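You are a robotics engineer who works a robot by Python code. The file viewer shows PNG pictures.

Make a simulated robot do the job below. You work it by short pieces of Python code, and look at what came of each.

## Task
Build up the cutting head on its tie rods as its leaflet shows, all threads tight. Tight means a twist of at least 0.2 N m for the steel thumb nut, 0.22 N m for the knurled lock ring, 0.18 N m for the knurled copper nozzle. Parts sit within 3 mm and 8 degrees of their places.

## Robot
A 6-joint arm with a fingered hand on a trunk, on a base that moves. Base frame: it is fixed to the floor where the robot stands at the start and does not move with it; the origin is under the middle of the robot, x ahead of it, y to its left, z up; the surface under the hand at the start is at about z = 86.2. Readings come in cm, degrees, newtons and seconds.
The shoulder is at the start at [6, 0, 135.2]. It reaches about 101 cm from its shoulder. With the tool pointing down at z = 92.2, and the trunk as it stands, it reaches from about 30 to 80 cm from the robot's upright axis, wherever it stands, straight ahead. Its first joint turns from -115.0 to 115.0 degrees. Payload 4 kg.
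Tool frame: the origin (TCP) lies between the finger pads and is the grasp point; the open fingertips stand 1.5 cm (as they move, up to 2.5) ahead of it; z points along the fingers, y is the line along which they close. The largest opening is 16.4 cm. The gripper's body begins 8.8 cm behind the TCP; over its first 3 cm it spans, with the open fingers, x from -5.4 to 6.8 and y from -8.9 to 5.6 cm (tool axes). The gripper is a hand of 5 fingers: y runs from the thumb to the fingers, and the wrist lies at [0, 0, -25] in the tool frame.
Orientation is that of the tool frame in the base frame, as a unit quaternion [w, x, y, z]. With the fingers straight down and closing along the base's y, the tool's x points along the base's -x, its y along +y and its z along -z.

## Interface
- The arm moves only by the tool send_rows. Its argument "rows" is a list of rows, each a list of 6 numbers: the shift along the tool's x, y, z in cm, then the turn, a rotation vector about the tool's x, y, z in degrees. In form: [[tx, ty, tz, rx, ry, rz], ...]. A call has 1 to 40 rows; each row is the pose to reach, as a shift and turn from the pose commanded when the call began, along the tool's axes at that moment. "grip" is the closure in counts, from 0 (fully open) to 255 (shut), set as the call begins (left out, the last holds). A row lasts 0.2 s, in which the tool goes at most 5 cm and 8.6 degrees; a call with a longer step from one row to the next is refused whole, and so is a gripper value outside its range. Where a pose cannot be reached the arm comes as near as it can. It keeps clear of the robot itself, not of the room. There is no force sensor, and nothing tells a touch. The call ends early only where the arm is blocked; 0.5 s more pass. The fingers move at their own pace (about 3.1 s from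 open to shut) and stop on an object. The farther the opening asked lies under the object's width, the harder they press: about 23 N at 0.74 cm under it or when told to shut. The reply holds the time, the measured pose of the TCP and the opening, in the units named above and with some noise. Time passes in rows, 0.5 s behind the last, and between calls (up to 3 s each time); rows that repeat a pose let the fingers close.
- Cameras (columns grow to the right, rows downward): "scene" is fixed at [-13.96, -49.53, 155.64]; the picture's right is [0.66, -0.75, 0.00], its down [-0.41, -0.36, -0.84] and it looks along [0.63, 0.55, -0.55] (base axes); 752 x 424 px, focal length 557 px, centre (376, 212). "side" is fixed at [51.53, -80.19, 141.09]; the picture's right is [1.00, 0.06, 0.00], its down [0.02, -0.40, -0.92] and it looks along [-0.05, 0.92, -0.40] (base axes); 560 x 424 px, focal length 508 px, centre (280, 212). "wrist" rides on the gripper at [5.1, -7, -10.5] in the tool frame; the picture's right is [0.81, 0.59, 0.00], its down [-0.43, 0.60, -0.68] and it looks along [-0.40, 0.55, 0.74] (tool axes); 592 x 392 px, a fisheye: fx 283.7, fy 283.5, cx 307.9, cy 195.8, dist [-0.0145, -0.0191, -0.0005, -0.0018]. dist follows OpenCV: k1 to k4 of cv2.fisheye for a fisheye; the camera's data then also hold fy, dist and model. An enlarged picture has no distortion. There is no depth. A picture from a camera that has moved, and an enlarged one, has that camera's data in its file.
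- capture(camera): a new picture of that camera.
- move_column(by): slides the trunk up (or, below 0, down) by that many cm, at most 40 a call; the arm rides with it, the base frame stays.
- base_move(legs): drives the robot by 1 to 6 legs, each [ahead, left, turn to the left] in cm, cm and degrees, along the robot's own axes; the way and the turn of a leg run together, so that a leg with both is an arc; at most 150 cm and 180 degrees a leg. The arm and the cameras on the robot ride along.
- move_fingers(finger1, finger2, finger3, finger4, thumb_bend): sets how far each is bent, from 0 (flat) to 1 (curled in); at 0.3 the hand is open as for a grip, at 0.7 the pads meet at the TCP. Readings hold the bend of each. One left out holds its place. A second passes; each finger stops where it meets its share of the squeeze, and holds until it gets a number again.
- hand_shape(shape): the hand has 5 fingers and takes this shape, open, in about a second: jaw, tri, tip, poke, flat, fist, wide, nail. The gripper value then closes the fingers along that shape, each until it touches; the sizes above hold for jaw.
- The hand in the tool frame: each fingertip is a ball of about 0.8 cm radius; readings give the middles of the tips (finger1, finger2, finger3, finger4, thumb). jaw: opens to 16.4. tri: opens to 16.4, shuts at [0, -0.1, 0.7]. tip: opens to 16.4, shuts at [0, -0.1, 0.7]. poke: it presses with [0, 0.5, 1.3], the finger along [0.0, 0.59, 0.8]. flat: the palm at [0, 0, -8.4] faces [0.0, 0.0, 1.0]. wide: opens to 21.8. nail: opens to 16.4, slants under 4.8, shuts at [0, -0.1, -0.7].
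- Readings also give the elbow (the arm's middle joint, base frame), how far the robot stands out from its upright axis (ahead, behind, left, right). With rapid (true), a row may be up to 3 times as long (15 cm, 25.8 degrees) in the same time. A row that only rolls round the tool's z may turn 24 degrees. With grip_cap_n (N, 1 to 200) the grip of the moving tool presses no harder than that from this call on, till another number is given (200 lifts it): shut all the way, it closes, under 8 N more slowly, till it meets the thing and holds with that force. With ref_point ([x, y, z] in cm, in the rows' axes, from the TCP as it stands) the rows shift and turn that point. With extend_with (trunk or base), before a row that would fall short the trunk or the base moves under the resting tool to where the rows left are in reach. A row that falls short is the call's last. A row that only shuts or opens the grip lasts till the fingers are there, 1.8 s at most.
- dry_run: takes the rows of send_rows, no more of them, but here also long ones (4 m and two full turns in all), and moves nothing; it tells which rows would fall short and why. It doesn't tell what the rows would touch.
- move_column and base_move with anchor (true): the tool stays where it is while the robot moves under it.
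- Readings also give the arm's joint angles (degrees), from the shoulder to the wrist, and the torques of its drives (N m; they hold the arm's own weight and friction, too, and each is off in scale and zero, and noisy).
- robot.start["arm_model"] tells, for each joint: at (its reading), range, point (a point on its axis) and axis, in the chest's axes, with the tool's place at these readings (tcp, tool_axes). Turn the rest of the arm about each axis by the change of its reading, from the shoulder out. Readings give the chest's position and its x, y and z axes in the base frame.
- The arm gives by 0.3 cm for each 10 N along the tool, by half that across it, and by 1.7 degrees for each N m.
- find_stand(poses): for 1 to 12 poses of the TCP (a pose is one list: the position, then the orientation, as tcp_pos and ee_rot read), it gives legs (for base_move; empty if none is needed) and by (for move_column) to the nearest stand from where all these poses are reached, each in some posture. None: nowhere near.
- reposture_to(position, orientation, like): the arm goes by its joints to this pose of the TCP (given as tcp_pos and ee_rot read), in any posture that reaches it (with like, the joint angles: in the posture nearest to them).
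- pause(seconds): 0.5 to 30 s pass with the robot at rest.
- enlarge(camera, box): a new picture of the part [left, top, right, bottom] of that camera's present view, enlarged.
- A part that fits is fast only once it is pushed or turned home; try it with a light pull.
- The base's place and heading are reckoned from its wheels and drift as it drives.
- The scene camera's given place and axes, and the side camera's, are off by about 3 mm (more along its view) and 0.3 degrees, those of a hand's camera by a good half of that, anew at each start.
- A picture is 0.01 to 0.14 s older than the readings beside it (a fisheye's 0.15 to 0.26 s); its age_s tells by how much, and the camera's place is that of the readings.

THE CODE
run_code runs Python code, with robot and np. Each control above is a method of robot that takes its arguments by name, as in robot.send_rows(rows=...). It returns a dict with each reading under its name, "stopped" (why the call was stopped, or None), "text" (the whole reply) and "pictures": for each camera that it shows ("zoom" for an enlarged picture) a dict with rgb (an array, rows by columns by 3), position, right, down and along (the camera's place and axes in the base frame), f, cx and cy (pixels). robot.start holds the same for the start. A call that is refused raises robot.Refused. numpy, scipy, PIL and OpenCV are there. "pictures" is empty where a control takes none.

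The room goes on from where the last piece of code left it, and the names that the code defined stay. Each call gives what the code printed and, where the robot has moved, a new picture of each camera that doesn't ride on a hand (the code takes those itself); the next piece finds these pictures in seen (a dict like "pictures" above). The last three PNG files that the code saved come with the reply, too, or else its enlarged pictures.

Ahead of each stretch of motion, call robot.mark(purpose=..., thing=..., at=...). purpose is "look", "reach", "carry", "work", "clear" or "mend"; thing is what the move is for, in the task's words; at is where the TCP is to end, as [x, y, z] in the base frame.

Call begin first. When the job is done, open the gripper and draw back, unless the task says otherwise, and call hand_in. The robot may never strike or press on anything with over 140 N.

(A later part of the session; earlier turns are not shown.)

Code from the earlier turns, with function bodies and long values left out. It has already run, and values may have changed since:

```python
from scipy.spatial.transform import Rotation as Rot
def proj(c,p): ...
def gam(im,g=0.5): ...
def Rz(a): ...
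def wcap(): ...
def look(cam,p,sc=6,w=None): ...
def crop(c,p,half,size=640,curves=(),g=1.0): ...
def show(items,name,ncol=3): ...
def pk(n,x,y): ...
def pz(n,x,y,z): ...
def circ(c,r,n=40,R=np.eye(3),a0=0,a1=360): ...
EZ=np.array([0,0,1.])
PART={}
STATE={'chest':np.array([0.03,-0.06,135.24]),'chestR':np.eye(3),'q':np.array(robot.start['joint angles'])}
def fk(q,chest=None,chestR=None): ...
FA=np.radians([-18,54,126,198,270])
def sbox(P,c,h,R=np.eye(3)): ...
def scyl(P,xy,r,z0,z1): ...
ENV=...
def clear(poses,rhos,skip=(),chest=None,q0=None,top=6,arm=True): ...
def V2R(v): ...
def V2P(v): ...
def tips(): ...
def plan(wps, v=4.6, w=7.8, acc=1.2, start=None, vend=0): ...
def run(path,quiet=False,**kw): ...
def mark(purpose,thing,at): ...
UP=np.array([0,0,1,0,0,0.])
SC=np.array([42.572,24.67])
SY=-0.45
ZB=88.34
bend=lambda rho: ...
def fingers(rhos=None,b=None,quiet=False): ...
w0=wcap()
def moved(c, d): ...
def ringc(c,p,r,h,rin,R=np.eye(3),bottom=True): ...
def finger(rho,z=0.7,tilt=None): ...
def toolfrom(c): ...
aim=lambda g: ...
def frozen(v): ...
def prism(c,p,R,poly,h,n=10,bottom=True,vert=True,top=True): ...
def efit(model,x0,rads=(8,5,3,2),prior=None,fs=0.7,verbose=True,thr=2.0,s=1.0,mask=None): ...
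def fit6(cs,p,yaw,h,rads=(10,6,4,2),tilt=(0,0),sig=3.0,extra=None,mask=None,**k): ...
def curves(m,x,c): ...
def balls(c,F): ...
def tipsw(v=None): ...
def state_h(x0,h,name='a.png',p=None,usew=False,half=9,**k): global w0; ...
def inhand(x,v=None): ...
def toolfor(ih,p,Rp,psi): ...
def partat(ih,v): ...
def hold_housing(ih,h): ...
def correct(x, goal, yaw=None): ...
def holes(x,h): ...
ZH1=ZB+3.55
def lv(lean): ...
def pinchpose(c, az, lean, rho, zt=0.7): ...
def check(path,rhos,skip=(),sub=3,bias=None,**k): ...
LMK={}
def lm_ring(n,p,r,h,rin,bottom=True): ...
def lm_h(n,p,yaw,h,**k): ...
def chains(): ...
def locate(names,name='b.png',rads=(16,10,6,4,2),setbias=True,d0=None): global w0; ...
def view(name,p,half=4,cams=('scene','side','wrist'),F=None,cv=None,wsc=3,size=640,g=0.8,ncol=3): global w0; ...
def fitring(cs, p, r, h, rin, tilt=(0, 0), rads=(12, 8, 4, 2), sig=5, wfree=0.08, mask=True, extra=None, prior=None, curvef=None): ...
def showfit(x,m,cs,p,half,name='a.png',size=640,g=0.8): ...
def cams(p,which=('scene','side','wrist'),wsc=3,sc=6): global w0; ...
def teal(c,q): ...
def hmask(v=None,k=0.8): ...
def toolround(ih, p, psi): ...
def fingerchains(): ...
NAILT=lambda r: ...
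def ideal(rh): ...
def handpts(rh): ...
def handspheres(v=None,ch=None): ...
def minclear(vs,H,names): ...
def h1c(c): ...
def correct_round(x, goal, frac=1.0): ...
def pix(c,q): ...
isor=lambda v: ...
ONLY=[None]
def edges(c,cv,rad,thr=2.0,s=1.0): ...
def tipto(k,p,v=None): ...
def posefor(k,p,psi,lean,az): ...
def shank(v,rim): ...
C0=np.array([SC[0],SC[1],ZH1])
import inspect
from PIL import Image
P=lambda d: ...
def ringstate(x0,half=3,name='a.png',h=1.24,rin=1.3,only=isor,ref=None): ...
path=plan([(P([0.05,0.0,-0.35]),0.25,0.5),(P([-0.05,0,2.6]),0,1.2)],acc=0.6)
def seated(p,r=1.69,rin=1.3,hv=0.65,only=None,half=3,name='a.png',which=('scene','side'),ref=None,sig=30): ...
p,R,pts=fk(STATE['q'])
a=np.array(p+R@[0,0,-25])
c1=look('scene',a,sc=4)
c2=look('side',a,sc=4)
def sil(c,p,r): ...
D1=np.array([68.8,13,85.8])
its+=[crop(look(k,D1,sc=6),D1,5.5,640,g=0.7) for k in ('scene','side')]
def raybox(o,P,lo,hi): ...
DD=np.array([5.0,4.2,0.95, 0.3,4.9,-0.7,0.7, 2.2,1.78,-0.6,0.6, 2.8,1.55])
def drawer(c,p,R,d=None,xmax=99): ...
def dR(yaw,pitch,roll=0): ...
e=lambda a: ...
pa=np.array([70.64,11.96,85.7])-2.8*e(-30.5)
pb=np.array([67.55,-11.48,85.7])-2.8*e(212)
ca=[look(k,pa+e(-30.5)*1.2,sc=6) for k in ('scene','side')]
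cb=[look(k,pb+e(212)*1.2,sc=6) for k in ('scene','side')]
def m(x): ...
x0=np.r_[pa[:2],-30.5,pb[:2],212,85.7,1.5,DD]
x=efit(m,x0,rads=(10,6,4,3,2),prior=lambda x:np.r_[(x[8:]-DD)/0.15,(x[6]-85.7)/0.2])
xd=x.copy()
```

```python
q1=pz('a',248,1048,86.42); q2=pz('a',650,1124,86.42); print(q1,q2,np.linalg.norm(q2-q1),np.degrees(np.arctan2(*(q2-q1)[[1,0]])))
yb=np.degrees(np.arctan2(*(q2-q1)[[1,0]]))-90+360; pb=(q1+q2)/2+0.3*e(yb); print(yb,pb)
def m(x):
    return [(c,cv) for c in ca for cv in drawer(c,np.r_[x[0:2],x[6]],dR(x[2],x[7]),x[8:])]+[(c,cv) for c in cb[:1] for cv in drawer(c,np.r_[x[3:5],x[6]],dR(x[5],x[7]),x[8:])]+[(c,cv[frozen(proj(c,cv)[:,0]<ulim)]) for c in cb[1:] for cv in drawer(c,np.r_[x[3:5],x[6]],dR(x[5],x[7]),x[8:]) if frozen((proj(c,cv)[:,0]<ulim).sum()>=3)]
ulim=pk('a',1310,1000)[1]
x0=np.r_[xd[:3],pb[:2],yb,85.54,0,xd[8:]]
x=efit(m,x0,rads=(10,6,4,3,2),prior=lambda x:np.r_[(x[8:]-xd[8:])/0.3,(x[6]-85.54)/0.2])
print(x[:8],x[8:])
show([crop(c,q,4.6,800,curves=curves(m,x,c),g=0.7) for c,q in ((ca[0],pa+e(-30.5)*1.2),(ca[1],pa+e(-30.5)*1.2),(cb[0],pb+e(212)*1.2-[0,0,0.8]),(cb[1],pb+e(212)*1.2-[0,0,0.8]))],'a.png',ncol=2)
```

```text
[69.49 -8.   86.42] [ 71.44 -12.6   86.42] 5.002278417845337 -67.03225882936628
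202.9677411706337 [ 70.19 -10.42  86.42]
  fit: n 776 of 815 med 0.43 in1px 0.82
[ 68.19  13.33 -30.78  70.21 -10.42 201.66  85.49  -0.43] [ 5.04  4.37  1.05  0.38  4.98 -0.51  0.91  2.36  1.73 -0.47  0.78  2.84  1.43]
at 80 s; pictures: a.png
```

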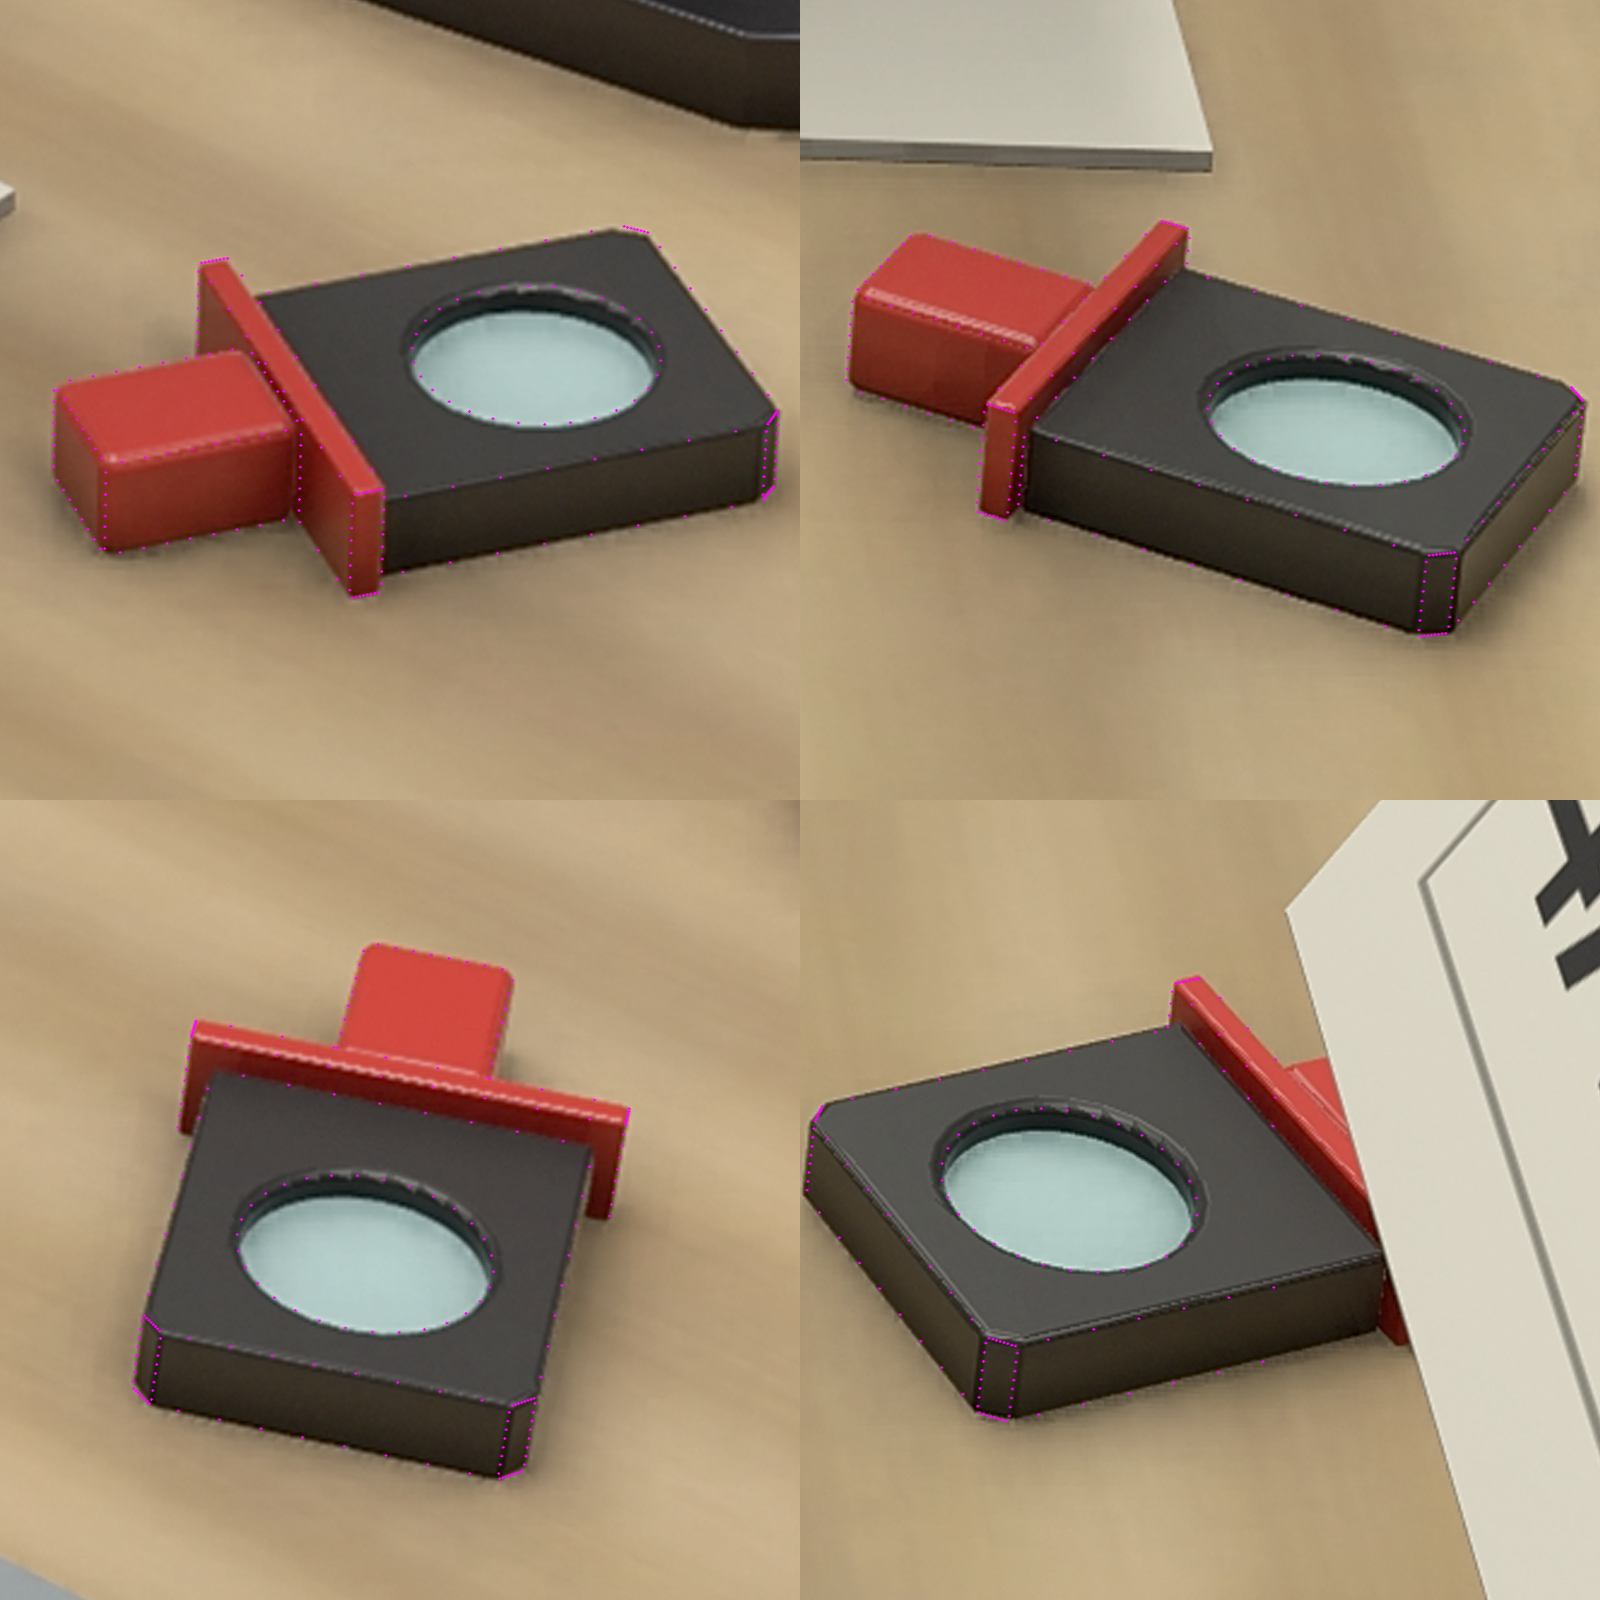

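```python
DD=np.array([5.03,4.34,1.03,0.38,4.98,-0.51,0.91,2.36,1.74,-0.48,0.77,2.83,1.43])
DR1=np.r_[68.19,13.33,85.52,-30.8,0,0]; DR2=np.r_[70.21,-10.42,85.52,201.7,0,0]
ENV['drawer2']=lambda P:sbox(P,DR2[:3]+e(DR2[3])*1.15+[0,0,0.2],np.array([3.9,2.5,0.7]),Rz(DR2[3]))
src=inspect.getsource(handpts).replace("[[0,0,z,4.5,7] for z in (-20,-23)]+[[0,0,-25,5.8,7]]","[[0,0,z,4.1,7] for z in (-20,-22.5)]+[[0,0,-25,4.8,7]]")
exec(src)
exec(inspect.getsource(clear).replace("[5.5]*8","[4.7]*8"))
def ideal(rh):
    out=[]
    for k,r in enumerate(rh):
        ee=np.array([np.cos(FA[k]),np.sin(FA[k]),0])
        ch=finger(11.7,-1.2,25) if isinstance(r,str) and r=='w' else (finger(-1.83,-2.98,-92) if isinstance(r,str) else finger(r))
        out.append([ee*q[0]+EZ*q[1] for q in ch])
    return out
def dgrasp(D,lean=0,side=0,xg=-1.93,yg=-0.82,zg=0.43):
    # hand on the handle of a drawer at D (flange centre, heading): finger 2 on the left, finger 4 and thumb on the right; lean>0: wrist back
    Rd=Rz(D[3]); a=np.radians(36); lvv=Rz(36)@np.array([-lean,side,0]); v=np.r_[0,0,0,D[3]-36,lvv[:2]]
    v[:3]=np.array(D[:3])+Rd@[xg,yg,zg]-V2R(v)@[0,0,0.7]; return v
g=dgrasp(DR1); print(g)
for rh in ([1.75,2.5,'c',1.05,1.05],):
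    for s in (0,-2):
        print('side',s); clear([V2P(dgrasp(DR1,0,s)+UP*z) for z in (0,2,4,8,12,16)],[3.5,3.6,'c',1.3,1.3],skip=('drawer1',),q0=np.array([-13,50,0,80,0,50,0.]),top=7)
DS=np.r_[SC[0]-2.8,SC[1]+0.02,ZB+1.05+0.55,SY]
for lean in (0,6,10,14):
    print('lean',lean); clear([V2P(dgrasp(DS,lean))],[1.75,2.5,'c',1.05,1.05],q0=np.array([-37,25,0,135,0,20,0.]),top=5)
for back in (1,2,3):
    print('back',back); clear([V2P(dgrasp(DS-[back,0,0,0],0))],[1.75,2.5,'c',1.05,1.05],q0=np.array([-37,25,0,135,0,20,0.]),top=5)
```

```text
[ 66.11  13.61  86.65 -66.8    0.     0.  ]
side 0
 clear: [(-0.23, 'leaflet', 'f1', 4), (0.11, 'table', 'f1', 0), (1.81, 'foot', 'f2', 0), (6.22, 'prop', 'palm', 3), (6.29, 'holder', 'thumb', 0), (7.47, 'cap', 'f2', 0), (7.53, 'neck', 'palm', 0)]
 q end [-12.  40.   0.  83.   0.  57. -11.] min [-13.  40.   0.  82.   0.  43. -11.] max [-12.  56.   0.  84.   0.  57. -11.] ik err 0.00
side -2
 clear: [(-0.08, 'leaflet', 'f1', 4), (0.07, 'table', 'f4', 0), (1.91, 'foot', 'f2', 0), (6.09, 'holder', 'thumb', 0), (6.5, 'prop', 'palm', 3), (7.6, 'cap', 'f2', 0), (7.72, 'redf', 'thumb', 0)]
 q end [-12.  39.   0.  85.   2.  55. -12.] min [-12.  39.   0.  83.   2.  40. -13.] max [-12.  55.   0.  85.   2.  55. -12.] ik err 0.00
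lean 0
 clear: [(-0.45, 'stack', 'f4', 0), (0.4, 'rod1', 'palm', 0), (0.98, 'ring1', 'f3', 0), (1.22, 'manifold', 'f1', 0), (1.37, 'rod2', 'palm', 0)]
 q end [-37.  28.   0. 129.   0.  24. -17.] min [-37.  28.   0. 129.   0.  24. -17.] max [-37.  28.   0. 129.   0.  24. -17.] ik err 0.00
lean 6
 clear: [(-0.2, 'stack', 'f4', 0), (1.05, 'manifold', 'f1', 0), (1.15, 'rod1', 'f4', 0), (1.36, 'ring1', 'f3', 0), (1.96, 'rod2', 'palm', 0)]
 q end [-39.  26.   0. 132. -13.  17.  -3.] min [-39.  26.   0. 132. -13.  17.  -3.] max [-39.  26.   0. 132. -13.  17.  -3.] ik err 0.00
lean 10
 clear: [(-0.04, 'stack', 'f4', 0), (0.93, 'manifold', 'f1', 0), (1.5, 'rod1', 'f4', 0), (1.62, 'ring1', 'f3', 0), (2.35, 'rod2', 'palm', 0)]
 q end [-41.  25.   0. 134. -28.  14.  14.] min [-41.  25.   0. 134. -28.  14.  14.] max [-41.  25.   0. 134. -28.  14.  14.] ik err 0.00
lean 14
 clear: [(0.1, 'stack', 'f4', 0), (0.82, 'manifold', 'f1', 0), (1.82, 'ring1', 'f4', 0), (1.85, 'rod1', 'f4', 0), (2.77, 'rod2', 'palm', 0)]
 q end [-43.  25.   0. 137. -50.  12.  38.] min [-43.  25.   0. 137. -50.  12.  38.] max [-43.  25.   0. 137. -50.  12.  38.] ik err 0.00
back 1
 clear: [(0.48, 'stack', 'f4', 0), (1.21, 'rod1', 'palm', 0), (1.22, 'manifold', 'f2', 0), (1.28, 'ring1', 'f3', 0), (1.97, 'rod2', 'palm', 0)]
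 q end [-37.  27.   0. 130.   0.  23. -16.] min [-37.  27.   0. 130.   0.  23. -16.] max [-37.  27.   0. 130.   0.  23. -16.] ik err 0.00
back 2
 clear: [(1.22, 'manifold', 'f2', 0), (1.39, 'stack', 'f4', 0), (1.61, 'ring1', 'f3', 0), (2.03, 'rod1', 'palm', 0), (2.57, 'rod2', 'palm', 0)]
 q end [-38.  26.   0. 131.   0.  22. -15.] min [-38.  26.   0. 131.   0.  22. -15.] max [-38.  26.   0. 131.   0.  22. -15.] ik err 0.00
back 3
 clear: [(1.22, 'manifold', 'f4', 0), (2.23, 'ring1', 'f3', 0), (2.31, 'stack', 'f4', 0), (2.82, 'rod1', 'palm', 0), (3.15, 'rod2', 'palm', 0)]
 q end [-39.  26.   0. 133.   0.  21. -15.] min [-39.  26.   0. 133.   0.  21. -15.] max [-39.  26.   0. 133.   0.  21. -15.] ik err 0.00
at 80 s; pictures: none, as the robot has not moved
```

```python
RD=[2.6,3.5,'c',1.25,1.25]
g=dgrasp(DR1,0,-1)
hov=g+[0,-0.0,2.6,0,0,0]
c0=STATE['cmd']+STATE['bias']
w1=np.r_[34.5,19,100,-56,-3,-4]; w2=np.r_[42,7.5,100,-60,0,0]; w3=np.r_[64.5,8.5,96,g[3:]]; w4=g+[0,-0.7,5,0,0,0]
STATE['bias']=np.array([0,0.2,0,0,0,0.])
path=plan([(aim(w1),5),(aim(w2),9),(aim(w3),7),(aim(w4),2,3),(aim(hov),0,1.5)])
check(path,RD,top=8)
clear([V2P(g+UP*z) for z in (0,1,2.6)],RD,skip=('drawer1',),q0=np.array([-13,50,0,80,0,50,0.]),top=4)
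```

```text
rows 15 | every row is in reach
 clear: [(0.61, 'rod1', 'f2', 16), (1.33, 'drawer1', 'f4', 45), (1.67, 'leaflet', 'palm', 44), (2.69, 'table', 'f4', 45), (2.95, 'stack', 'f2', 0), (3.46, 'foot', 'f2', 45), (3.57, 'rod2', 'palm', 0), (4.32, 'ring1', 'f4', 0)]
 q end [-12.  53.   0.  83.   1.  43. -12.] min [-43.   7.   0.  83. -14.  20. -19.] max [ -8.  53.   0. 141.   1.  46.  20.] ik err 0.00
 clear: [(0.09, 'table', 'f4', 0), (1.27, 'leaflet', 'wrist', 0), (1.92, 'foot', 'f2', 0), (6.22, 'holder', 'thumb', 0)]
 q end [-12.  53.   0.  83.   1.  43. -12.] min [-12.  53.   0.  82.   1.  41. -12.] max [-12.  55.   0.  83.   1.  43. -12.] ik err 0.00
at 80 s; pictures: scene, side
```

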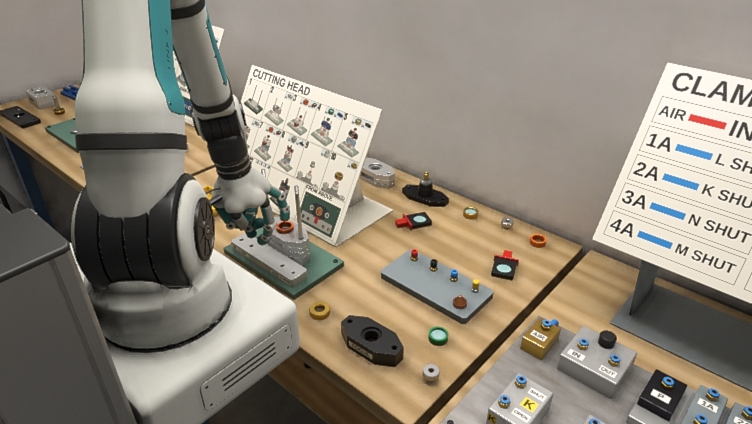

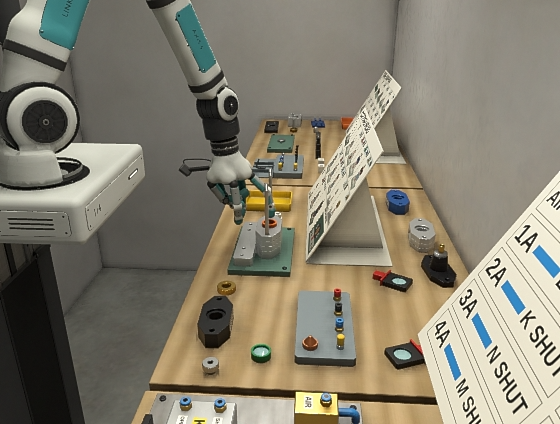

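```python
w1=np.r_[34.3,11,96,-58,-2,-3]; w3=np.r_[65,7.0,95,g[3:]]; w4=g+[0,-0.5,4.2,0,0,0]
path=plan([(aim(w1),9),(aim(w3),8),(aim(w4),1.5,3),(aim(hov),0,1.5)])
check(path,RD,top=6)
mark('reach','drawer',hov)
r=fingers(b=[bend(2.6),bend(3.5),0.91,bend(1.25),bend(1.25)],quiet=True)
r=run(path); print(tips())
def dstate(D,which=('scene','side'),name='a.png',half=5.5,xmax=99,p=None,sig=4,rads=(10,6,4,2),wsc=2.5,extra=None):
    global w0
    w0=wcap(); D=np.array(D,float); p=D[:3]+e(D[3])*0.8 if p is None else np.array(p,float)
    cs=[look(k,p,sc=6 if k!='wrist' else wsc,w=w0) for k in which]
    def m(x): return [(c,cv) for c in cs for cv in drawer(c,x[:3],dR(*x[3:6]),xmax=xmax)]
    x=efit(m,D,rads=rads,prior=lambda x:(x[4:6]-D[4:6])/sig,mask=hmask(k=0.9)); print('drawer',x)
    F=tipsw(); print(((F-x[:3])@dR(*x[3:6])).round(2))
    cw=look('wrist',p,sc=wsc,w=w0)
    show([crop(c,p,half,640,curves=drawer(c,x[:3],dR(*x[3:6]),xmax=xmax)+balls(c,F)+(extra(c) if extra else []),g=0.75) for c in [c for c in cs if c['cam']!='wrist']+[cw]],name); return x
x=dstate(DR1)
```

```text
rows 15 | every row is in reach
 clear: [(0.48, 'rod1', 'palm', 7), (1.33, 'drawer1', 'f4', 45), (1.67, 'leaflet', 'palm', 45), (2.69, 'table', 'f4', 45), (2.95, 'stack', 'f2', 0), (3.46, 'foot', 'f2', 45)]
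 q end [-12.  53.   0.  83.   1.  43. -12.] min [-43.  13.   0.  83. -14.  19. -18.] max [ -7.  53.   0. 144.   1.  45.  20.] ik err 0.00
[[   1.73    3.43    3.17    1.49    0.2 ]
 [ -15.4    54.5   125.75 -161.57  -95.71]
 [   0.45    0.69    0.38    0.72   -0.25]]
t 84.8 stopped None | meas [ 66.29  13.44  89.16 -67.     0.54  -1.02] off [ 0.18  0.04 -0.09 -0.2  -0.05 -0.21] | w 1.03 bend [0.61, 0.56, 0.91, 0.67, 0.67]
   q [-12.2, 52.1, 0.0, 84.0, 1.0, 43.0, -11.6] tq [-0.46, -25.22, 0.04, -5.06, 0.3, -0.02, -0.04]
[[   2.63    3.71    1.83    1.49    1.4 ]
 [ -17.95   53.44  -54.57 -161.57  -88.77]
 [   0.75    0.69   -2.87    0.72    0.65]]
  fit: n 366 of 472 med 0.52 in1px 0.78
drawer [ 68.22  13.34  85.48 -30.65  -0.25  -0.1 ]
[[-4.43 -0.02  3.05]
 [-1.96  2.87  3.16]
 [-3.66 -1.49  6.64]
 [-1.07 -2.05  3.03]
 [-2.79 -1.96  3.11]]
at 85 s; pictures: scene, side, a.png
```

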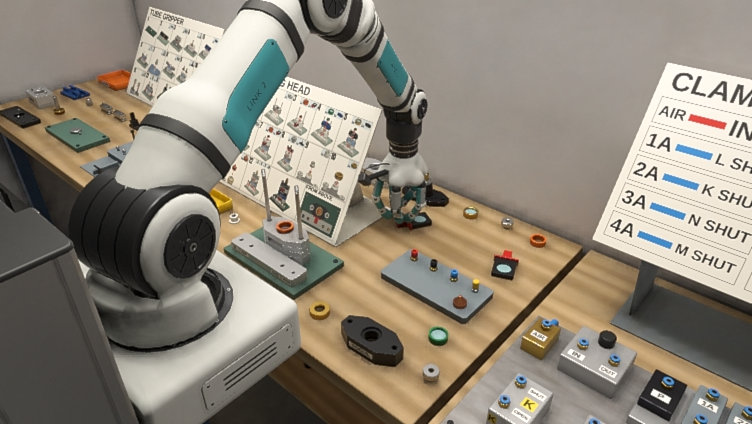

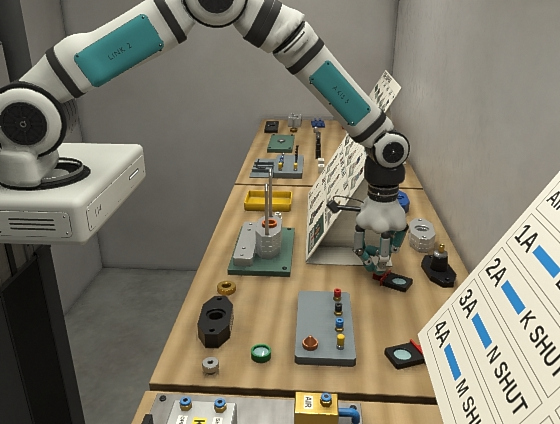

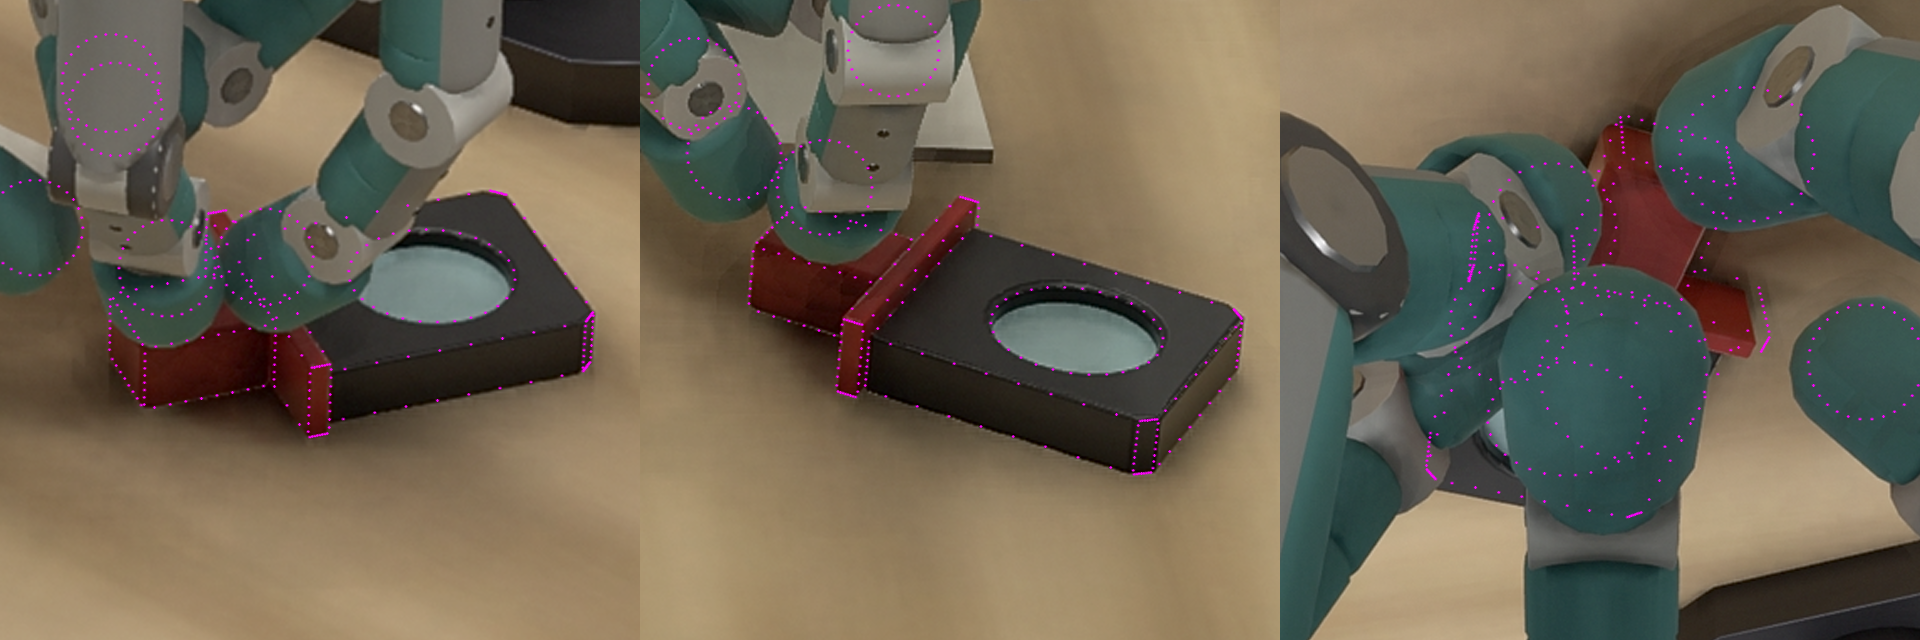

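```python
DR1=np.r_[68.2,13.335,85.51,-30.7,0,0]
def isred(v): v=np.asarray(v,float); return (v[...,0]>1.9*v[...,1])&(v[...,0]>1.9*v[...,2])
LMK['dr1']=(DR1[:3]-e(DR1[3])*1.0,3.6,lambda c:drawer(c,DR1[:3],dR(*DR1[3:6])))
hm=hmask
def hmask0(v=None,k=0.8): return np.array([[0,0,0,0.01]])
hmask=hmask0; ONLY[0]=isred
try: tr=locate(['dr1'],setbias=False,rads=(14,10,6,4))
finally: hmask=hm; ONLY[0]=None
print('meas',STATE['meas'],'cmd',STATE['cmd'])
Image.fromarray(gam(w0['rgb'],0.7)).resize((1184,784),Image.LANCZOS).save('c.png')
```

```text
fit: n 37 of 225 med 0.34 in1px 0.65
  camera moved by [ 0.04  0.27 -0.21  0.11 -0.09 -0.27] 
  true [ 66.21  13.61  89.01 -67.13   0.49  -0.96] true-cmd [ 0.1   0.21 -0.24 -0.33 -0.1  -0.15]
meas [ 66.29  13.44  89.16 -67.     0.54  -1.02] cmd [ 66.11  13.4   89.25 -66.8    0.59  -0.81]
at 85 s; pictures: b.png, c.png
```

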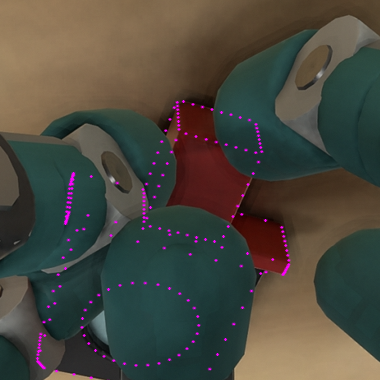

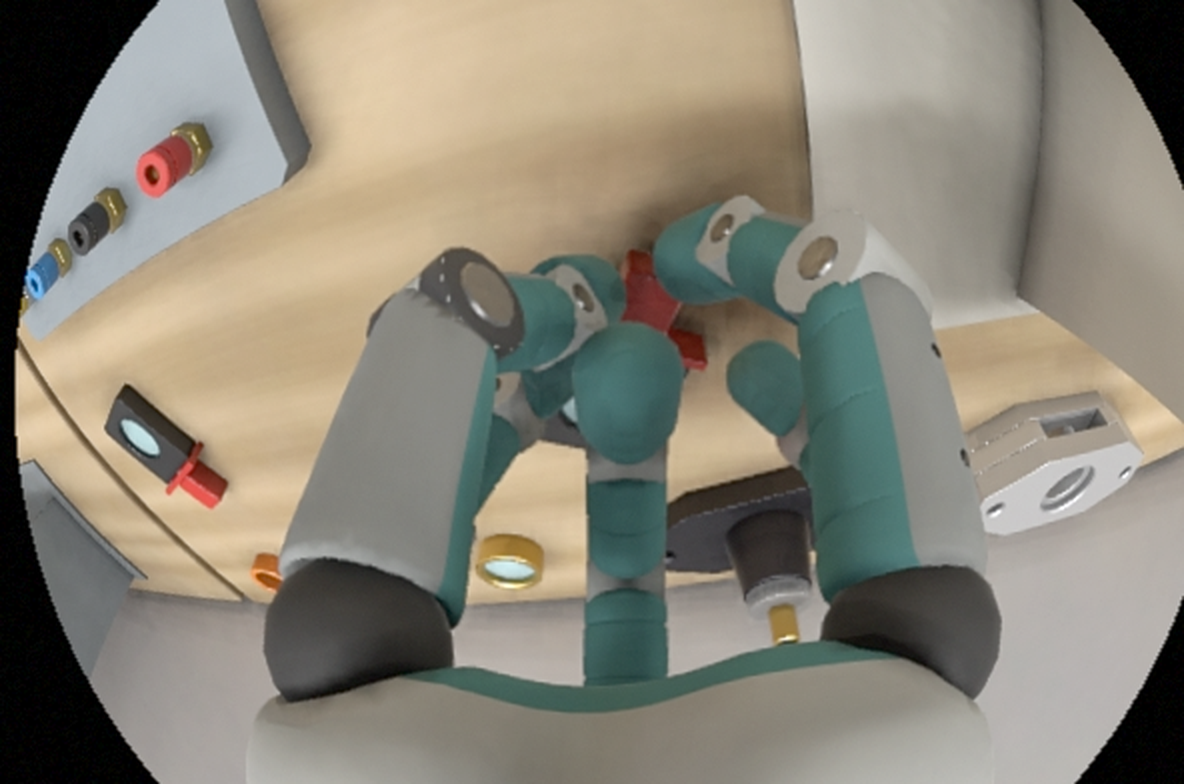

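```python
LMK['dr2']=(DR2[:3]+e(DR2[3])*1.0,4.5,lambda c:drawer(c,DR2[:3],dR(*DR2[3:6])))
def redonly(c):
    D=DR1; R=dR(*D[3:6]); out=[]
    for cv in drawer(c,D[:3],R):
        Q=(cv-D[:3])@R; ok=frozen((Q[:,0]<0.01)&((Q[:,0]<-2.6)|(Q[:,1]>0.8)))
        if ok.sum()>=3: out.append(cv[ok])
    return out
LMK['dr1']=(DR1[:3]-e(DR1[3])*1.0,3.6,redonly)
print(PART['greyA'],PART['gold'],PART['cap'])
hmask=hmask0
try: tr=locate(['dr1','red f','black f','gold','dr2'],setbias=False,rads=(12,8,6,4,2))
finally: hmask=hm
```

```text
[78.99 32.45 88.49 -5.18  3.48  5.87  1.08  2.77  2.98] [80.22  4.58  1.68 85.03 86.51  1.39] [79.83 17.23 86.3   7.68  1.3   5.87  1.08  2.77  2.98]
  fit: n 488 of 573 med 0.50 in1px 0.82
  camera moved by [-0.03  0.12  0.02  0.24  0.08 -0.01] 
  true [ 66.11  13.52  89.21 -66.87   0.67  -0.86] true-cmd [ 0.01  0.12 -0.04 -0.07  0.08 -0.05]
at 85 s; pictures: b.png
```

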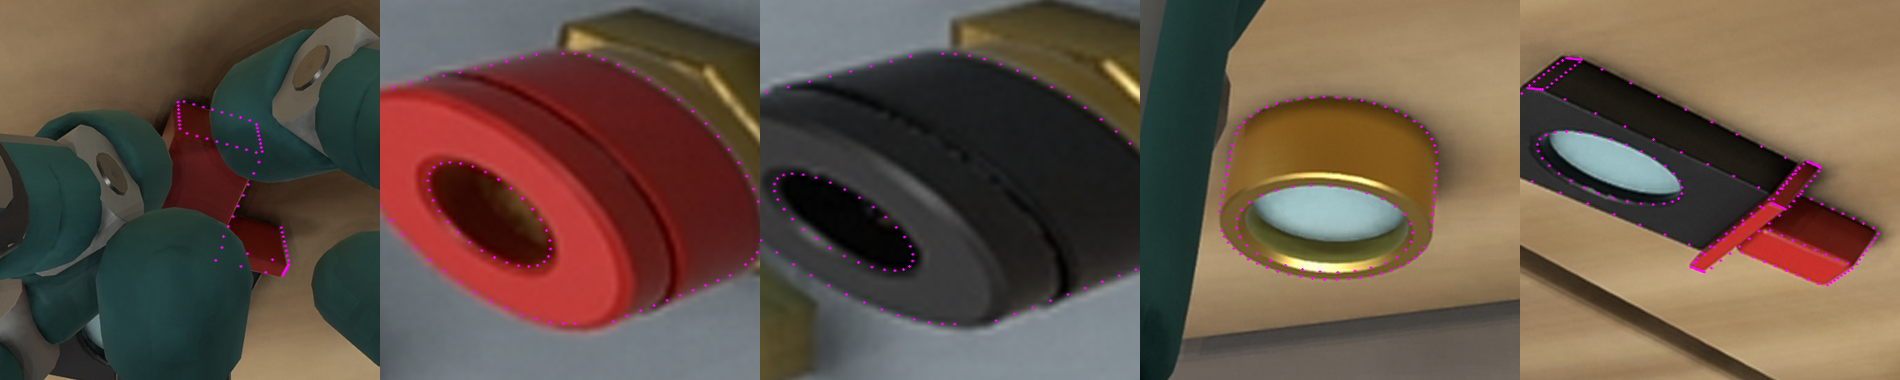

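```python
STATE['bias']=np.array([0.04,0.15,-0.08,0,0,0.])
g=dgrasp(DR1,0,-0.7,xg=-1.96,yg=-0.84,zg=0.46)
mark('reach','drawer',g)
r=fingers([2.3,3.0,None,1.0,1.05],quiet=True)
r=run(plan([(aim(g+UP*1.6),0.5,1.0),(aim(g),0,0.8)],acc=0.6)); print(tips())
x=dstate(DR1,half=4.5)
```

```text
[[   2.43    3.07    1.83    1.24    1.21]
 [ -14.78   54.14  -54.57 -161.13  -90.95]
 [   0.7     0.71   -2.87    0.7     0.67]]
t 87.0 stopped None | meas [ 66.16  13.61  86.81 -66.9    0.35  -0.32] off [ 0.12  0.15  0.06 -0.2  -0.06  0.25] | w 0.84 bend [0.62, 0.59, 0.91, 0.68, 0.68]
   q [-12.4, 55.1, 0.0, 82.7, 0.6, 41.9, -11.1] tq [-0.53, -26.26, -0.02, -4.98, 0.13, -0.11, 0.04]
[[   2.43    3.07    1.83    1.24    1.21]
 [ -14.78   54.14  -54.57 -161.13  -90.95]
 [   0.7     0.71   -2.87    0.7     0.67]]
  fit: n 269 of 472 med 0.55 in1px 0.77
drawer [ 68.44  13.3   85.47 -29.72  -0.37   0.11]
[[-4.45  0.02  0.54]
 [-2.14  2.18  0.54]
 [-3.92 -1.48  4.09]
 [-1.5  -1.92  0.5 ]
 [-2.91 -1.87  0.54]]
at 87 s; pictures: scene, side, a.png
```

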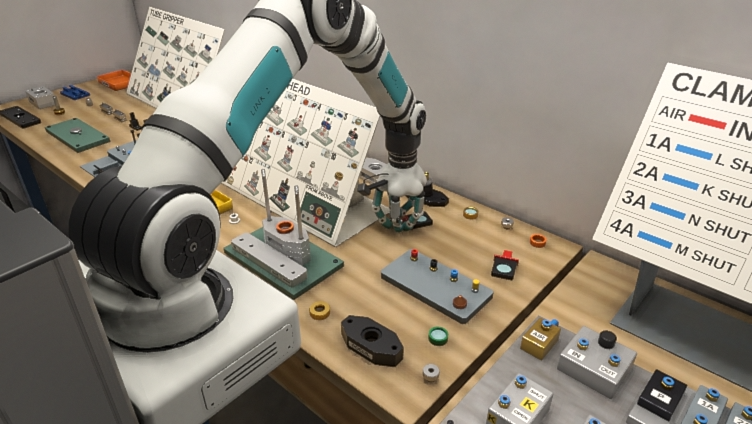

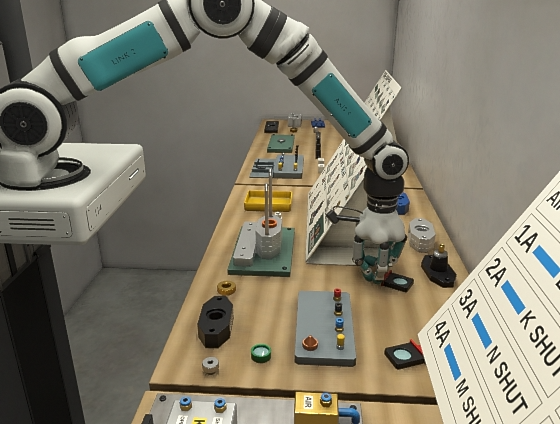

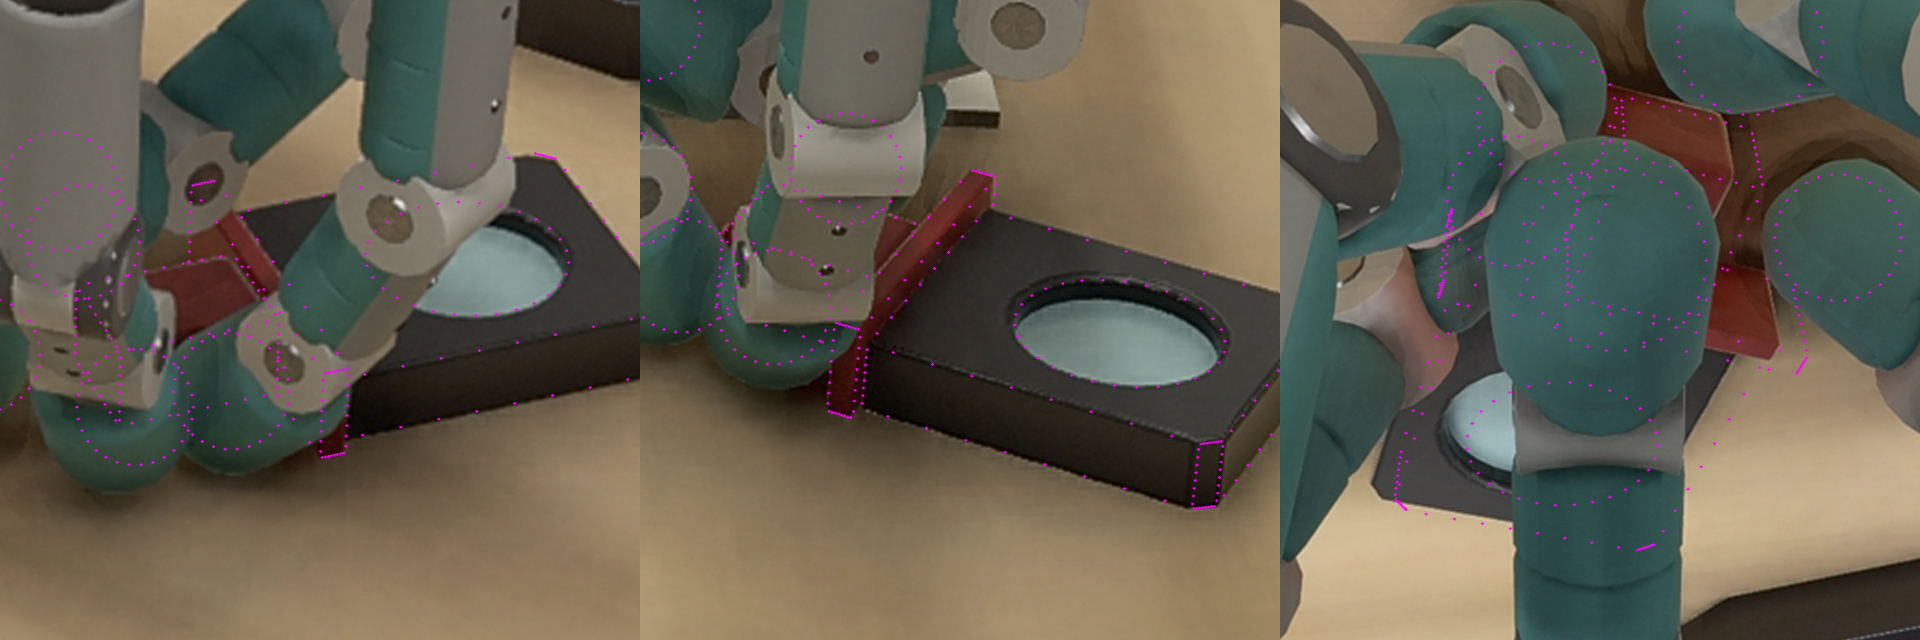

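```python
def relfit(curvef,p,half,name='b.png',wsc=2.2,rads=(24,16,10,6,3),sig=0.3,k=1.0,only=None,setbias=False,size=800,d0=None):
    # the hand's true place from one known thing in the wrist picture (shift only, small turn)
    global w0
    w0=wcap(); v0=toolfrom(w0); c=look('wrist',p,sc=wsc,w=w0)
    d0=np.r_[STATE['bias'][:3]+STATE['cmd'][:3]-v0[:3],0,0,0] if d0 is None else np.r_[d0,0,0,0]
    def m(d):
        cc=moved(c,d); return [(cc,cv) for cv in curvef(cc)]
    ONLY[0]=only
    try: d=efit(m,d0,rads=rads,prior=lambda d:np.r_[(d[:3]-d0[:3])/sig,d[3:]/0.1],mask=hmask(v0+np.r_[d0[:3],0,0,0],k))
    finally: ONLY[0]=None
    true=toolfrom(moved(w0,d)); print('  camera moved by',d[:3],'true',true,'true-cmd',true-STATE['cmd'])
    if setbias: STATE['bias'][:3]=(true-STATE['cmd'])[:3]
    show([crop(moved(c,d),p,half,size,curves=curves(m,d,c),g=0.7)],name); return true
D=x.copy(); D[2]=85.51; D[4:6]=0
tr=relfit(lambda c:drawer(c,D[:3],dR(*D[3:6])),D[:3]+e(D[3])*0.5,5,k=0.8,d0=[0.1,0.25,0])
print(((tipsw(tr)-D[:3])@dR(*D[3:6])).round(2))
```

```text
fit: n 75 of 209 med 0.62 in1px 0.72
  camera moved by [0.28 0.3  0.11] true [ 66.27  13.74  86.85 -66.87   0.33  -0.23] true-cmd [ 0.23  0.28  0.1  -0.17 -0.08  0.34]
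[[-4.34  0.23  0.65]
 [-2.03  2.38  0.65]
 [-3.83 -1.26  4.21]
 [-1.41 -1.72  0.64]
 [-2.81 -1.67  0.67]]
at 87 s; pictures: b.png
```

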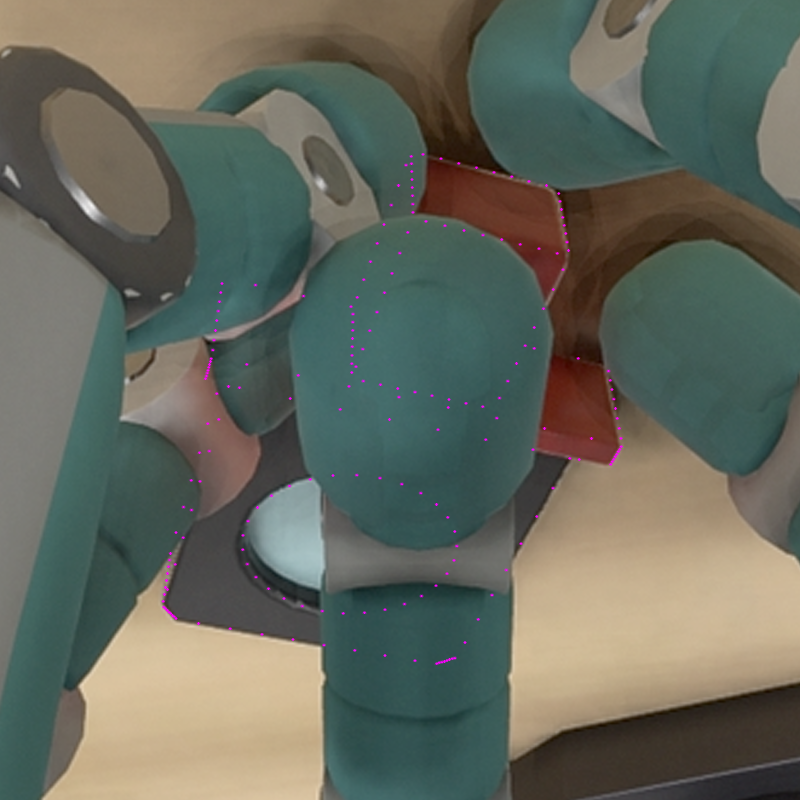

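```python
STATE['bias']=np.array([0.2,0.25,0.05,0,0,0.])
dv=np.r_[Rz(D[3])@[0.12,-0.2,-0.2],0,0,0]
mark('reach','drawer',STATE['cmd']+dv)
r=run([STATE['cmd']+dv])
r=fingers([None,1.7,None,0.35,0.35])
x=dstate(D,half=4.5)
```

```text
t 87.6 stopped None | meas [ 65.92  13.37  86.63 -66.9    0.35  -0.32] off [-0.13  0.15  0.08 -0.2  -0.06  0.25] | w 0.84 bend [0.62, 0.59, 0.91, 0.69, 0.68]
   q [-12.2, 55.2, 0.0, 82.7, 0.6, 41.7, -11.4] tq [0.01, -23.64, 0.13, -4.82, -0.04, -0.04, 0.04]
t 88.7 stopped None | meas [ 66.21  13.38  86.91 -66.74   0.5   -0.77] off [ 0.16  0.16  0.36 -0.04  0.09 -0.2 ] | w 0.8 bend [0.62, 0.61, 0.91, 0.7, 0.7]
   q [-12.1, 54.9, 0.0, 82.8, 1.0, 41.4, -11.8] tq [1.08, -21.13, 0.35, -2.54, -0.38, 0.39, 0.02]
[[  2.43   2.49   1.83   0.9    0.88]
 [-14.78  52.67 -54.57 177.46 -90.65]
 [  0.7    1.05  -2.87   0.73   0.59]]
  fit: n 147 of 471 med 0.60 in1px 0.68
drawer [ 68.73  13.45  85.61 -31.5   -1.2   -0.53]
[[-4.4  -0.43  0.38]
 [-2.22  1.22  0.02]
 [-3.77 -1.96  3.91]
 [-1.37 -1.76  0.26]
 [-2.62 -2.01  0.42]]
at 89 s; pictures: scene, side, a.png
```

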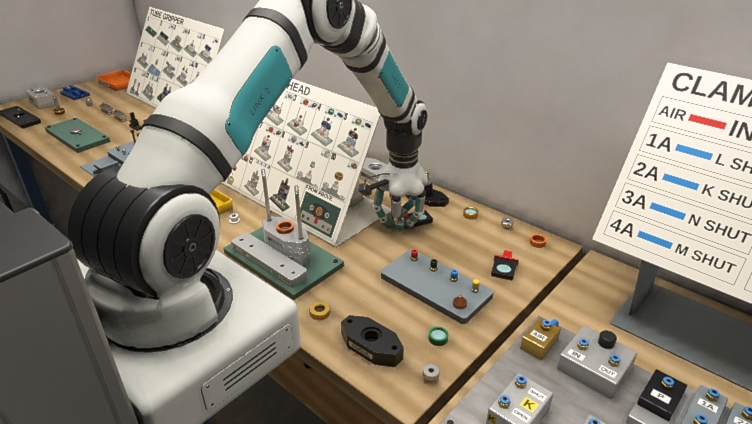

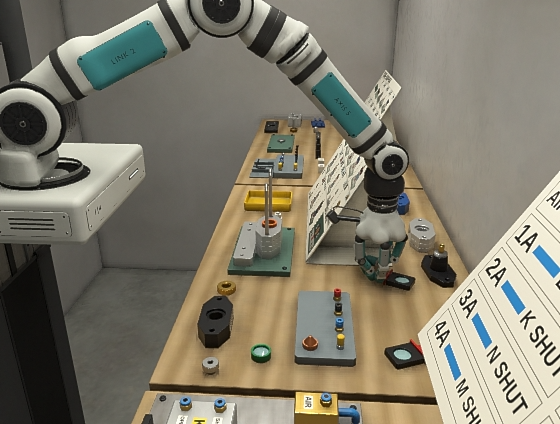

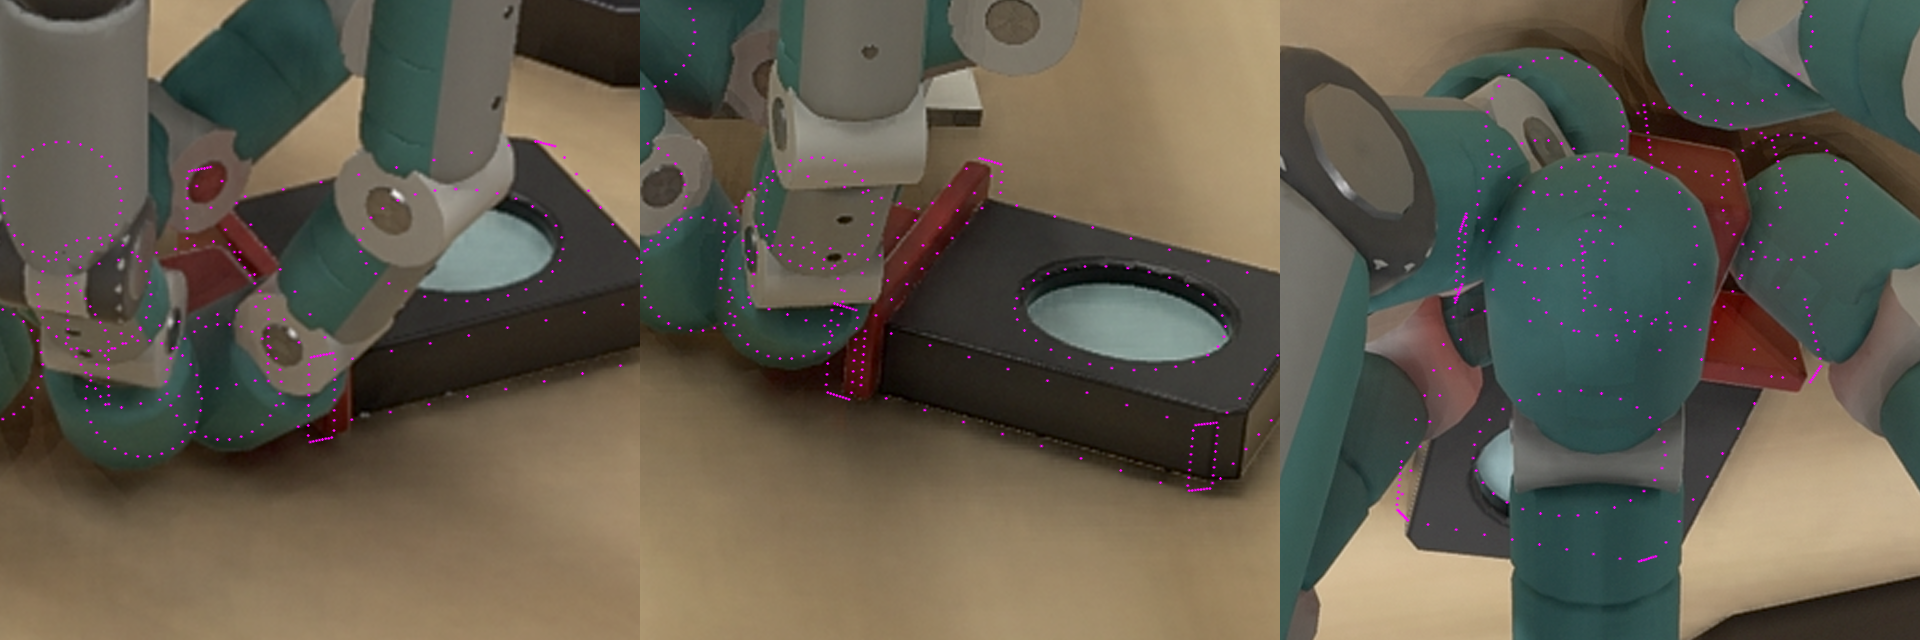

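```python
x=dstate([68.8,13.3,85.8,-29,0,-6],half=5.5,sig=20,rads=(16,10,6,4,2))
xs=x.copy()
```

```text
fit: n 267 of 471 med 0.51 in1px 0.80
drawer [ 68.79  13.44  85.59 -26.93  -0.91  -2.47]
[[-4.48 -0.1   0.39]
 [-2.18  1.38  0.09]
 [-3.99 -1.79  3.86]
 [-1.56 -1.67  0.23]
 [-2.83 -1.82  0.38]]
at 89 s; pictures: a.png
```

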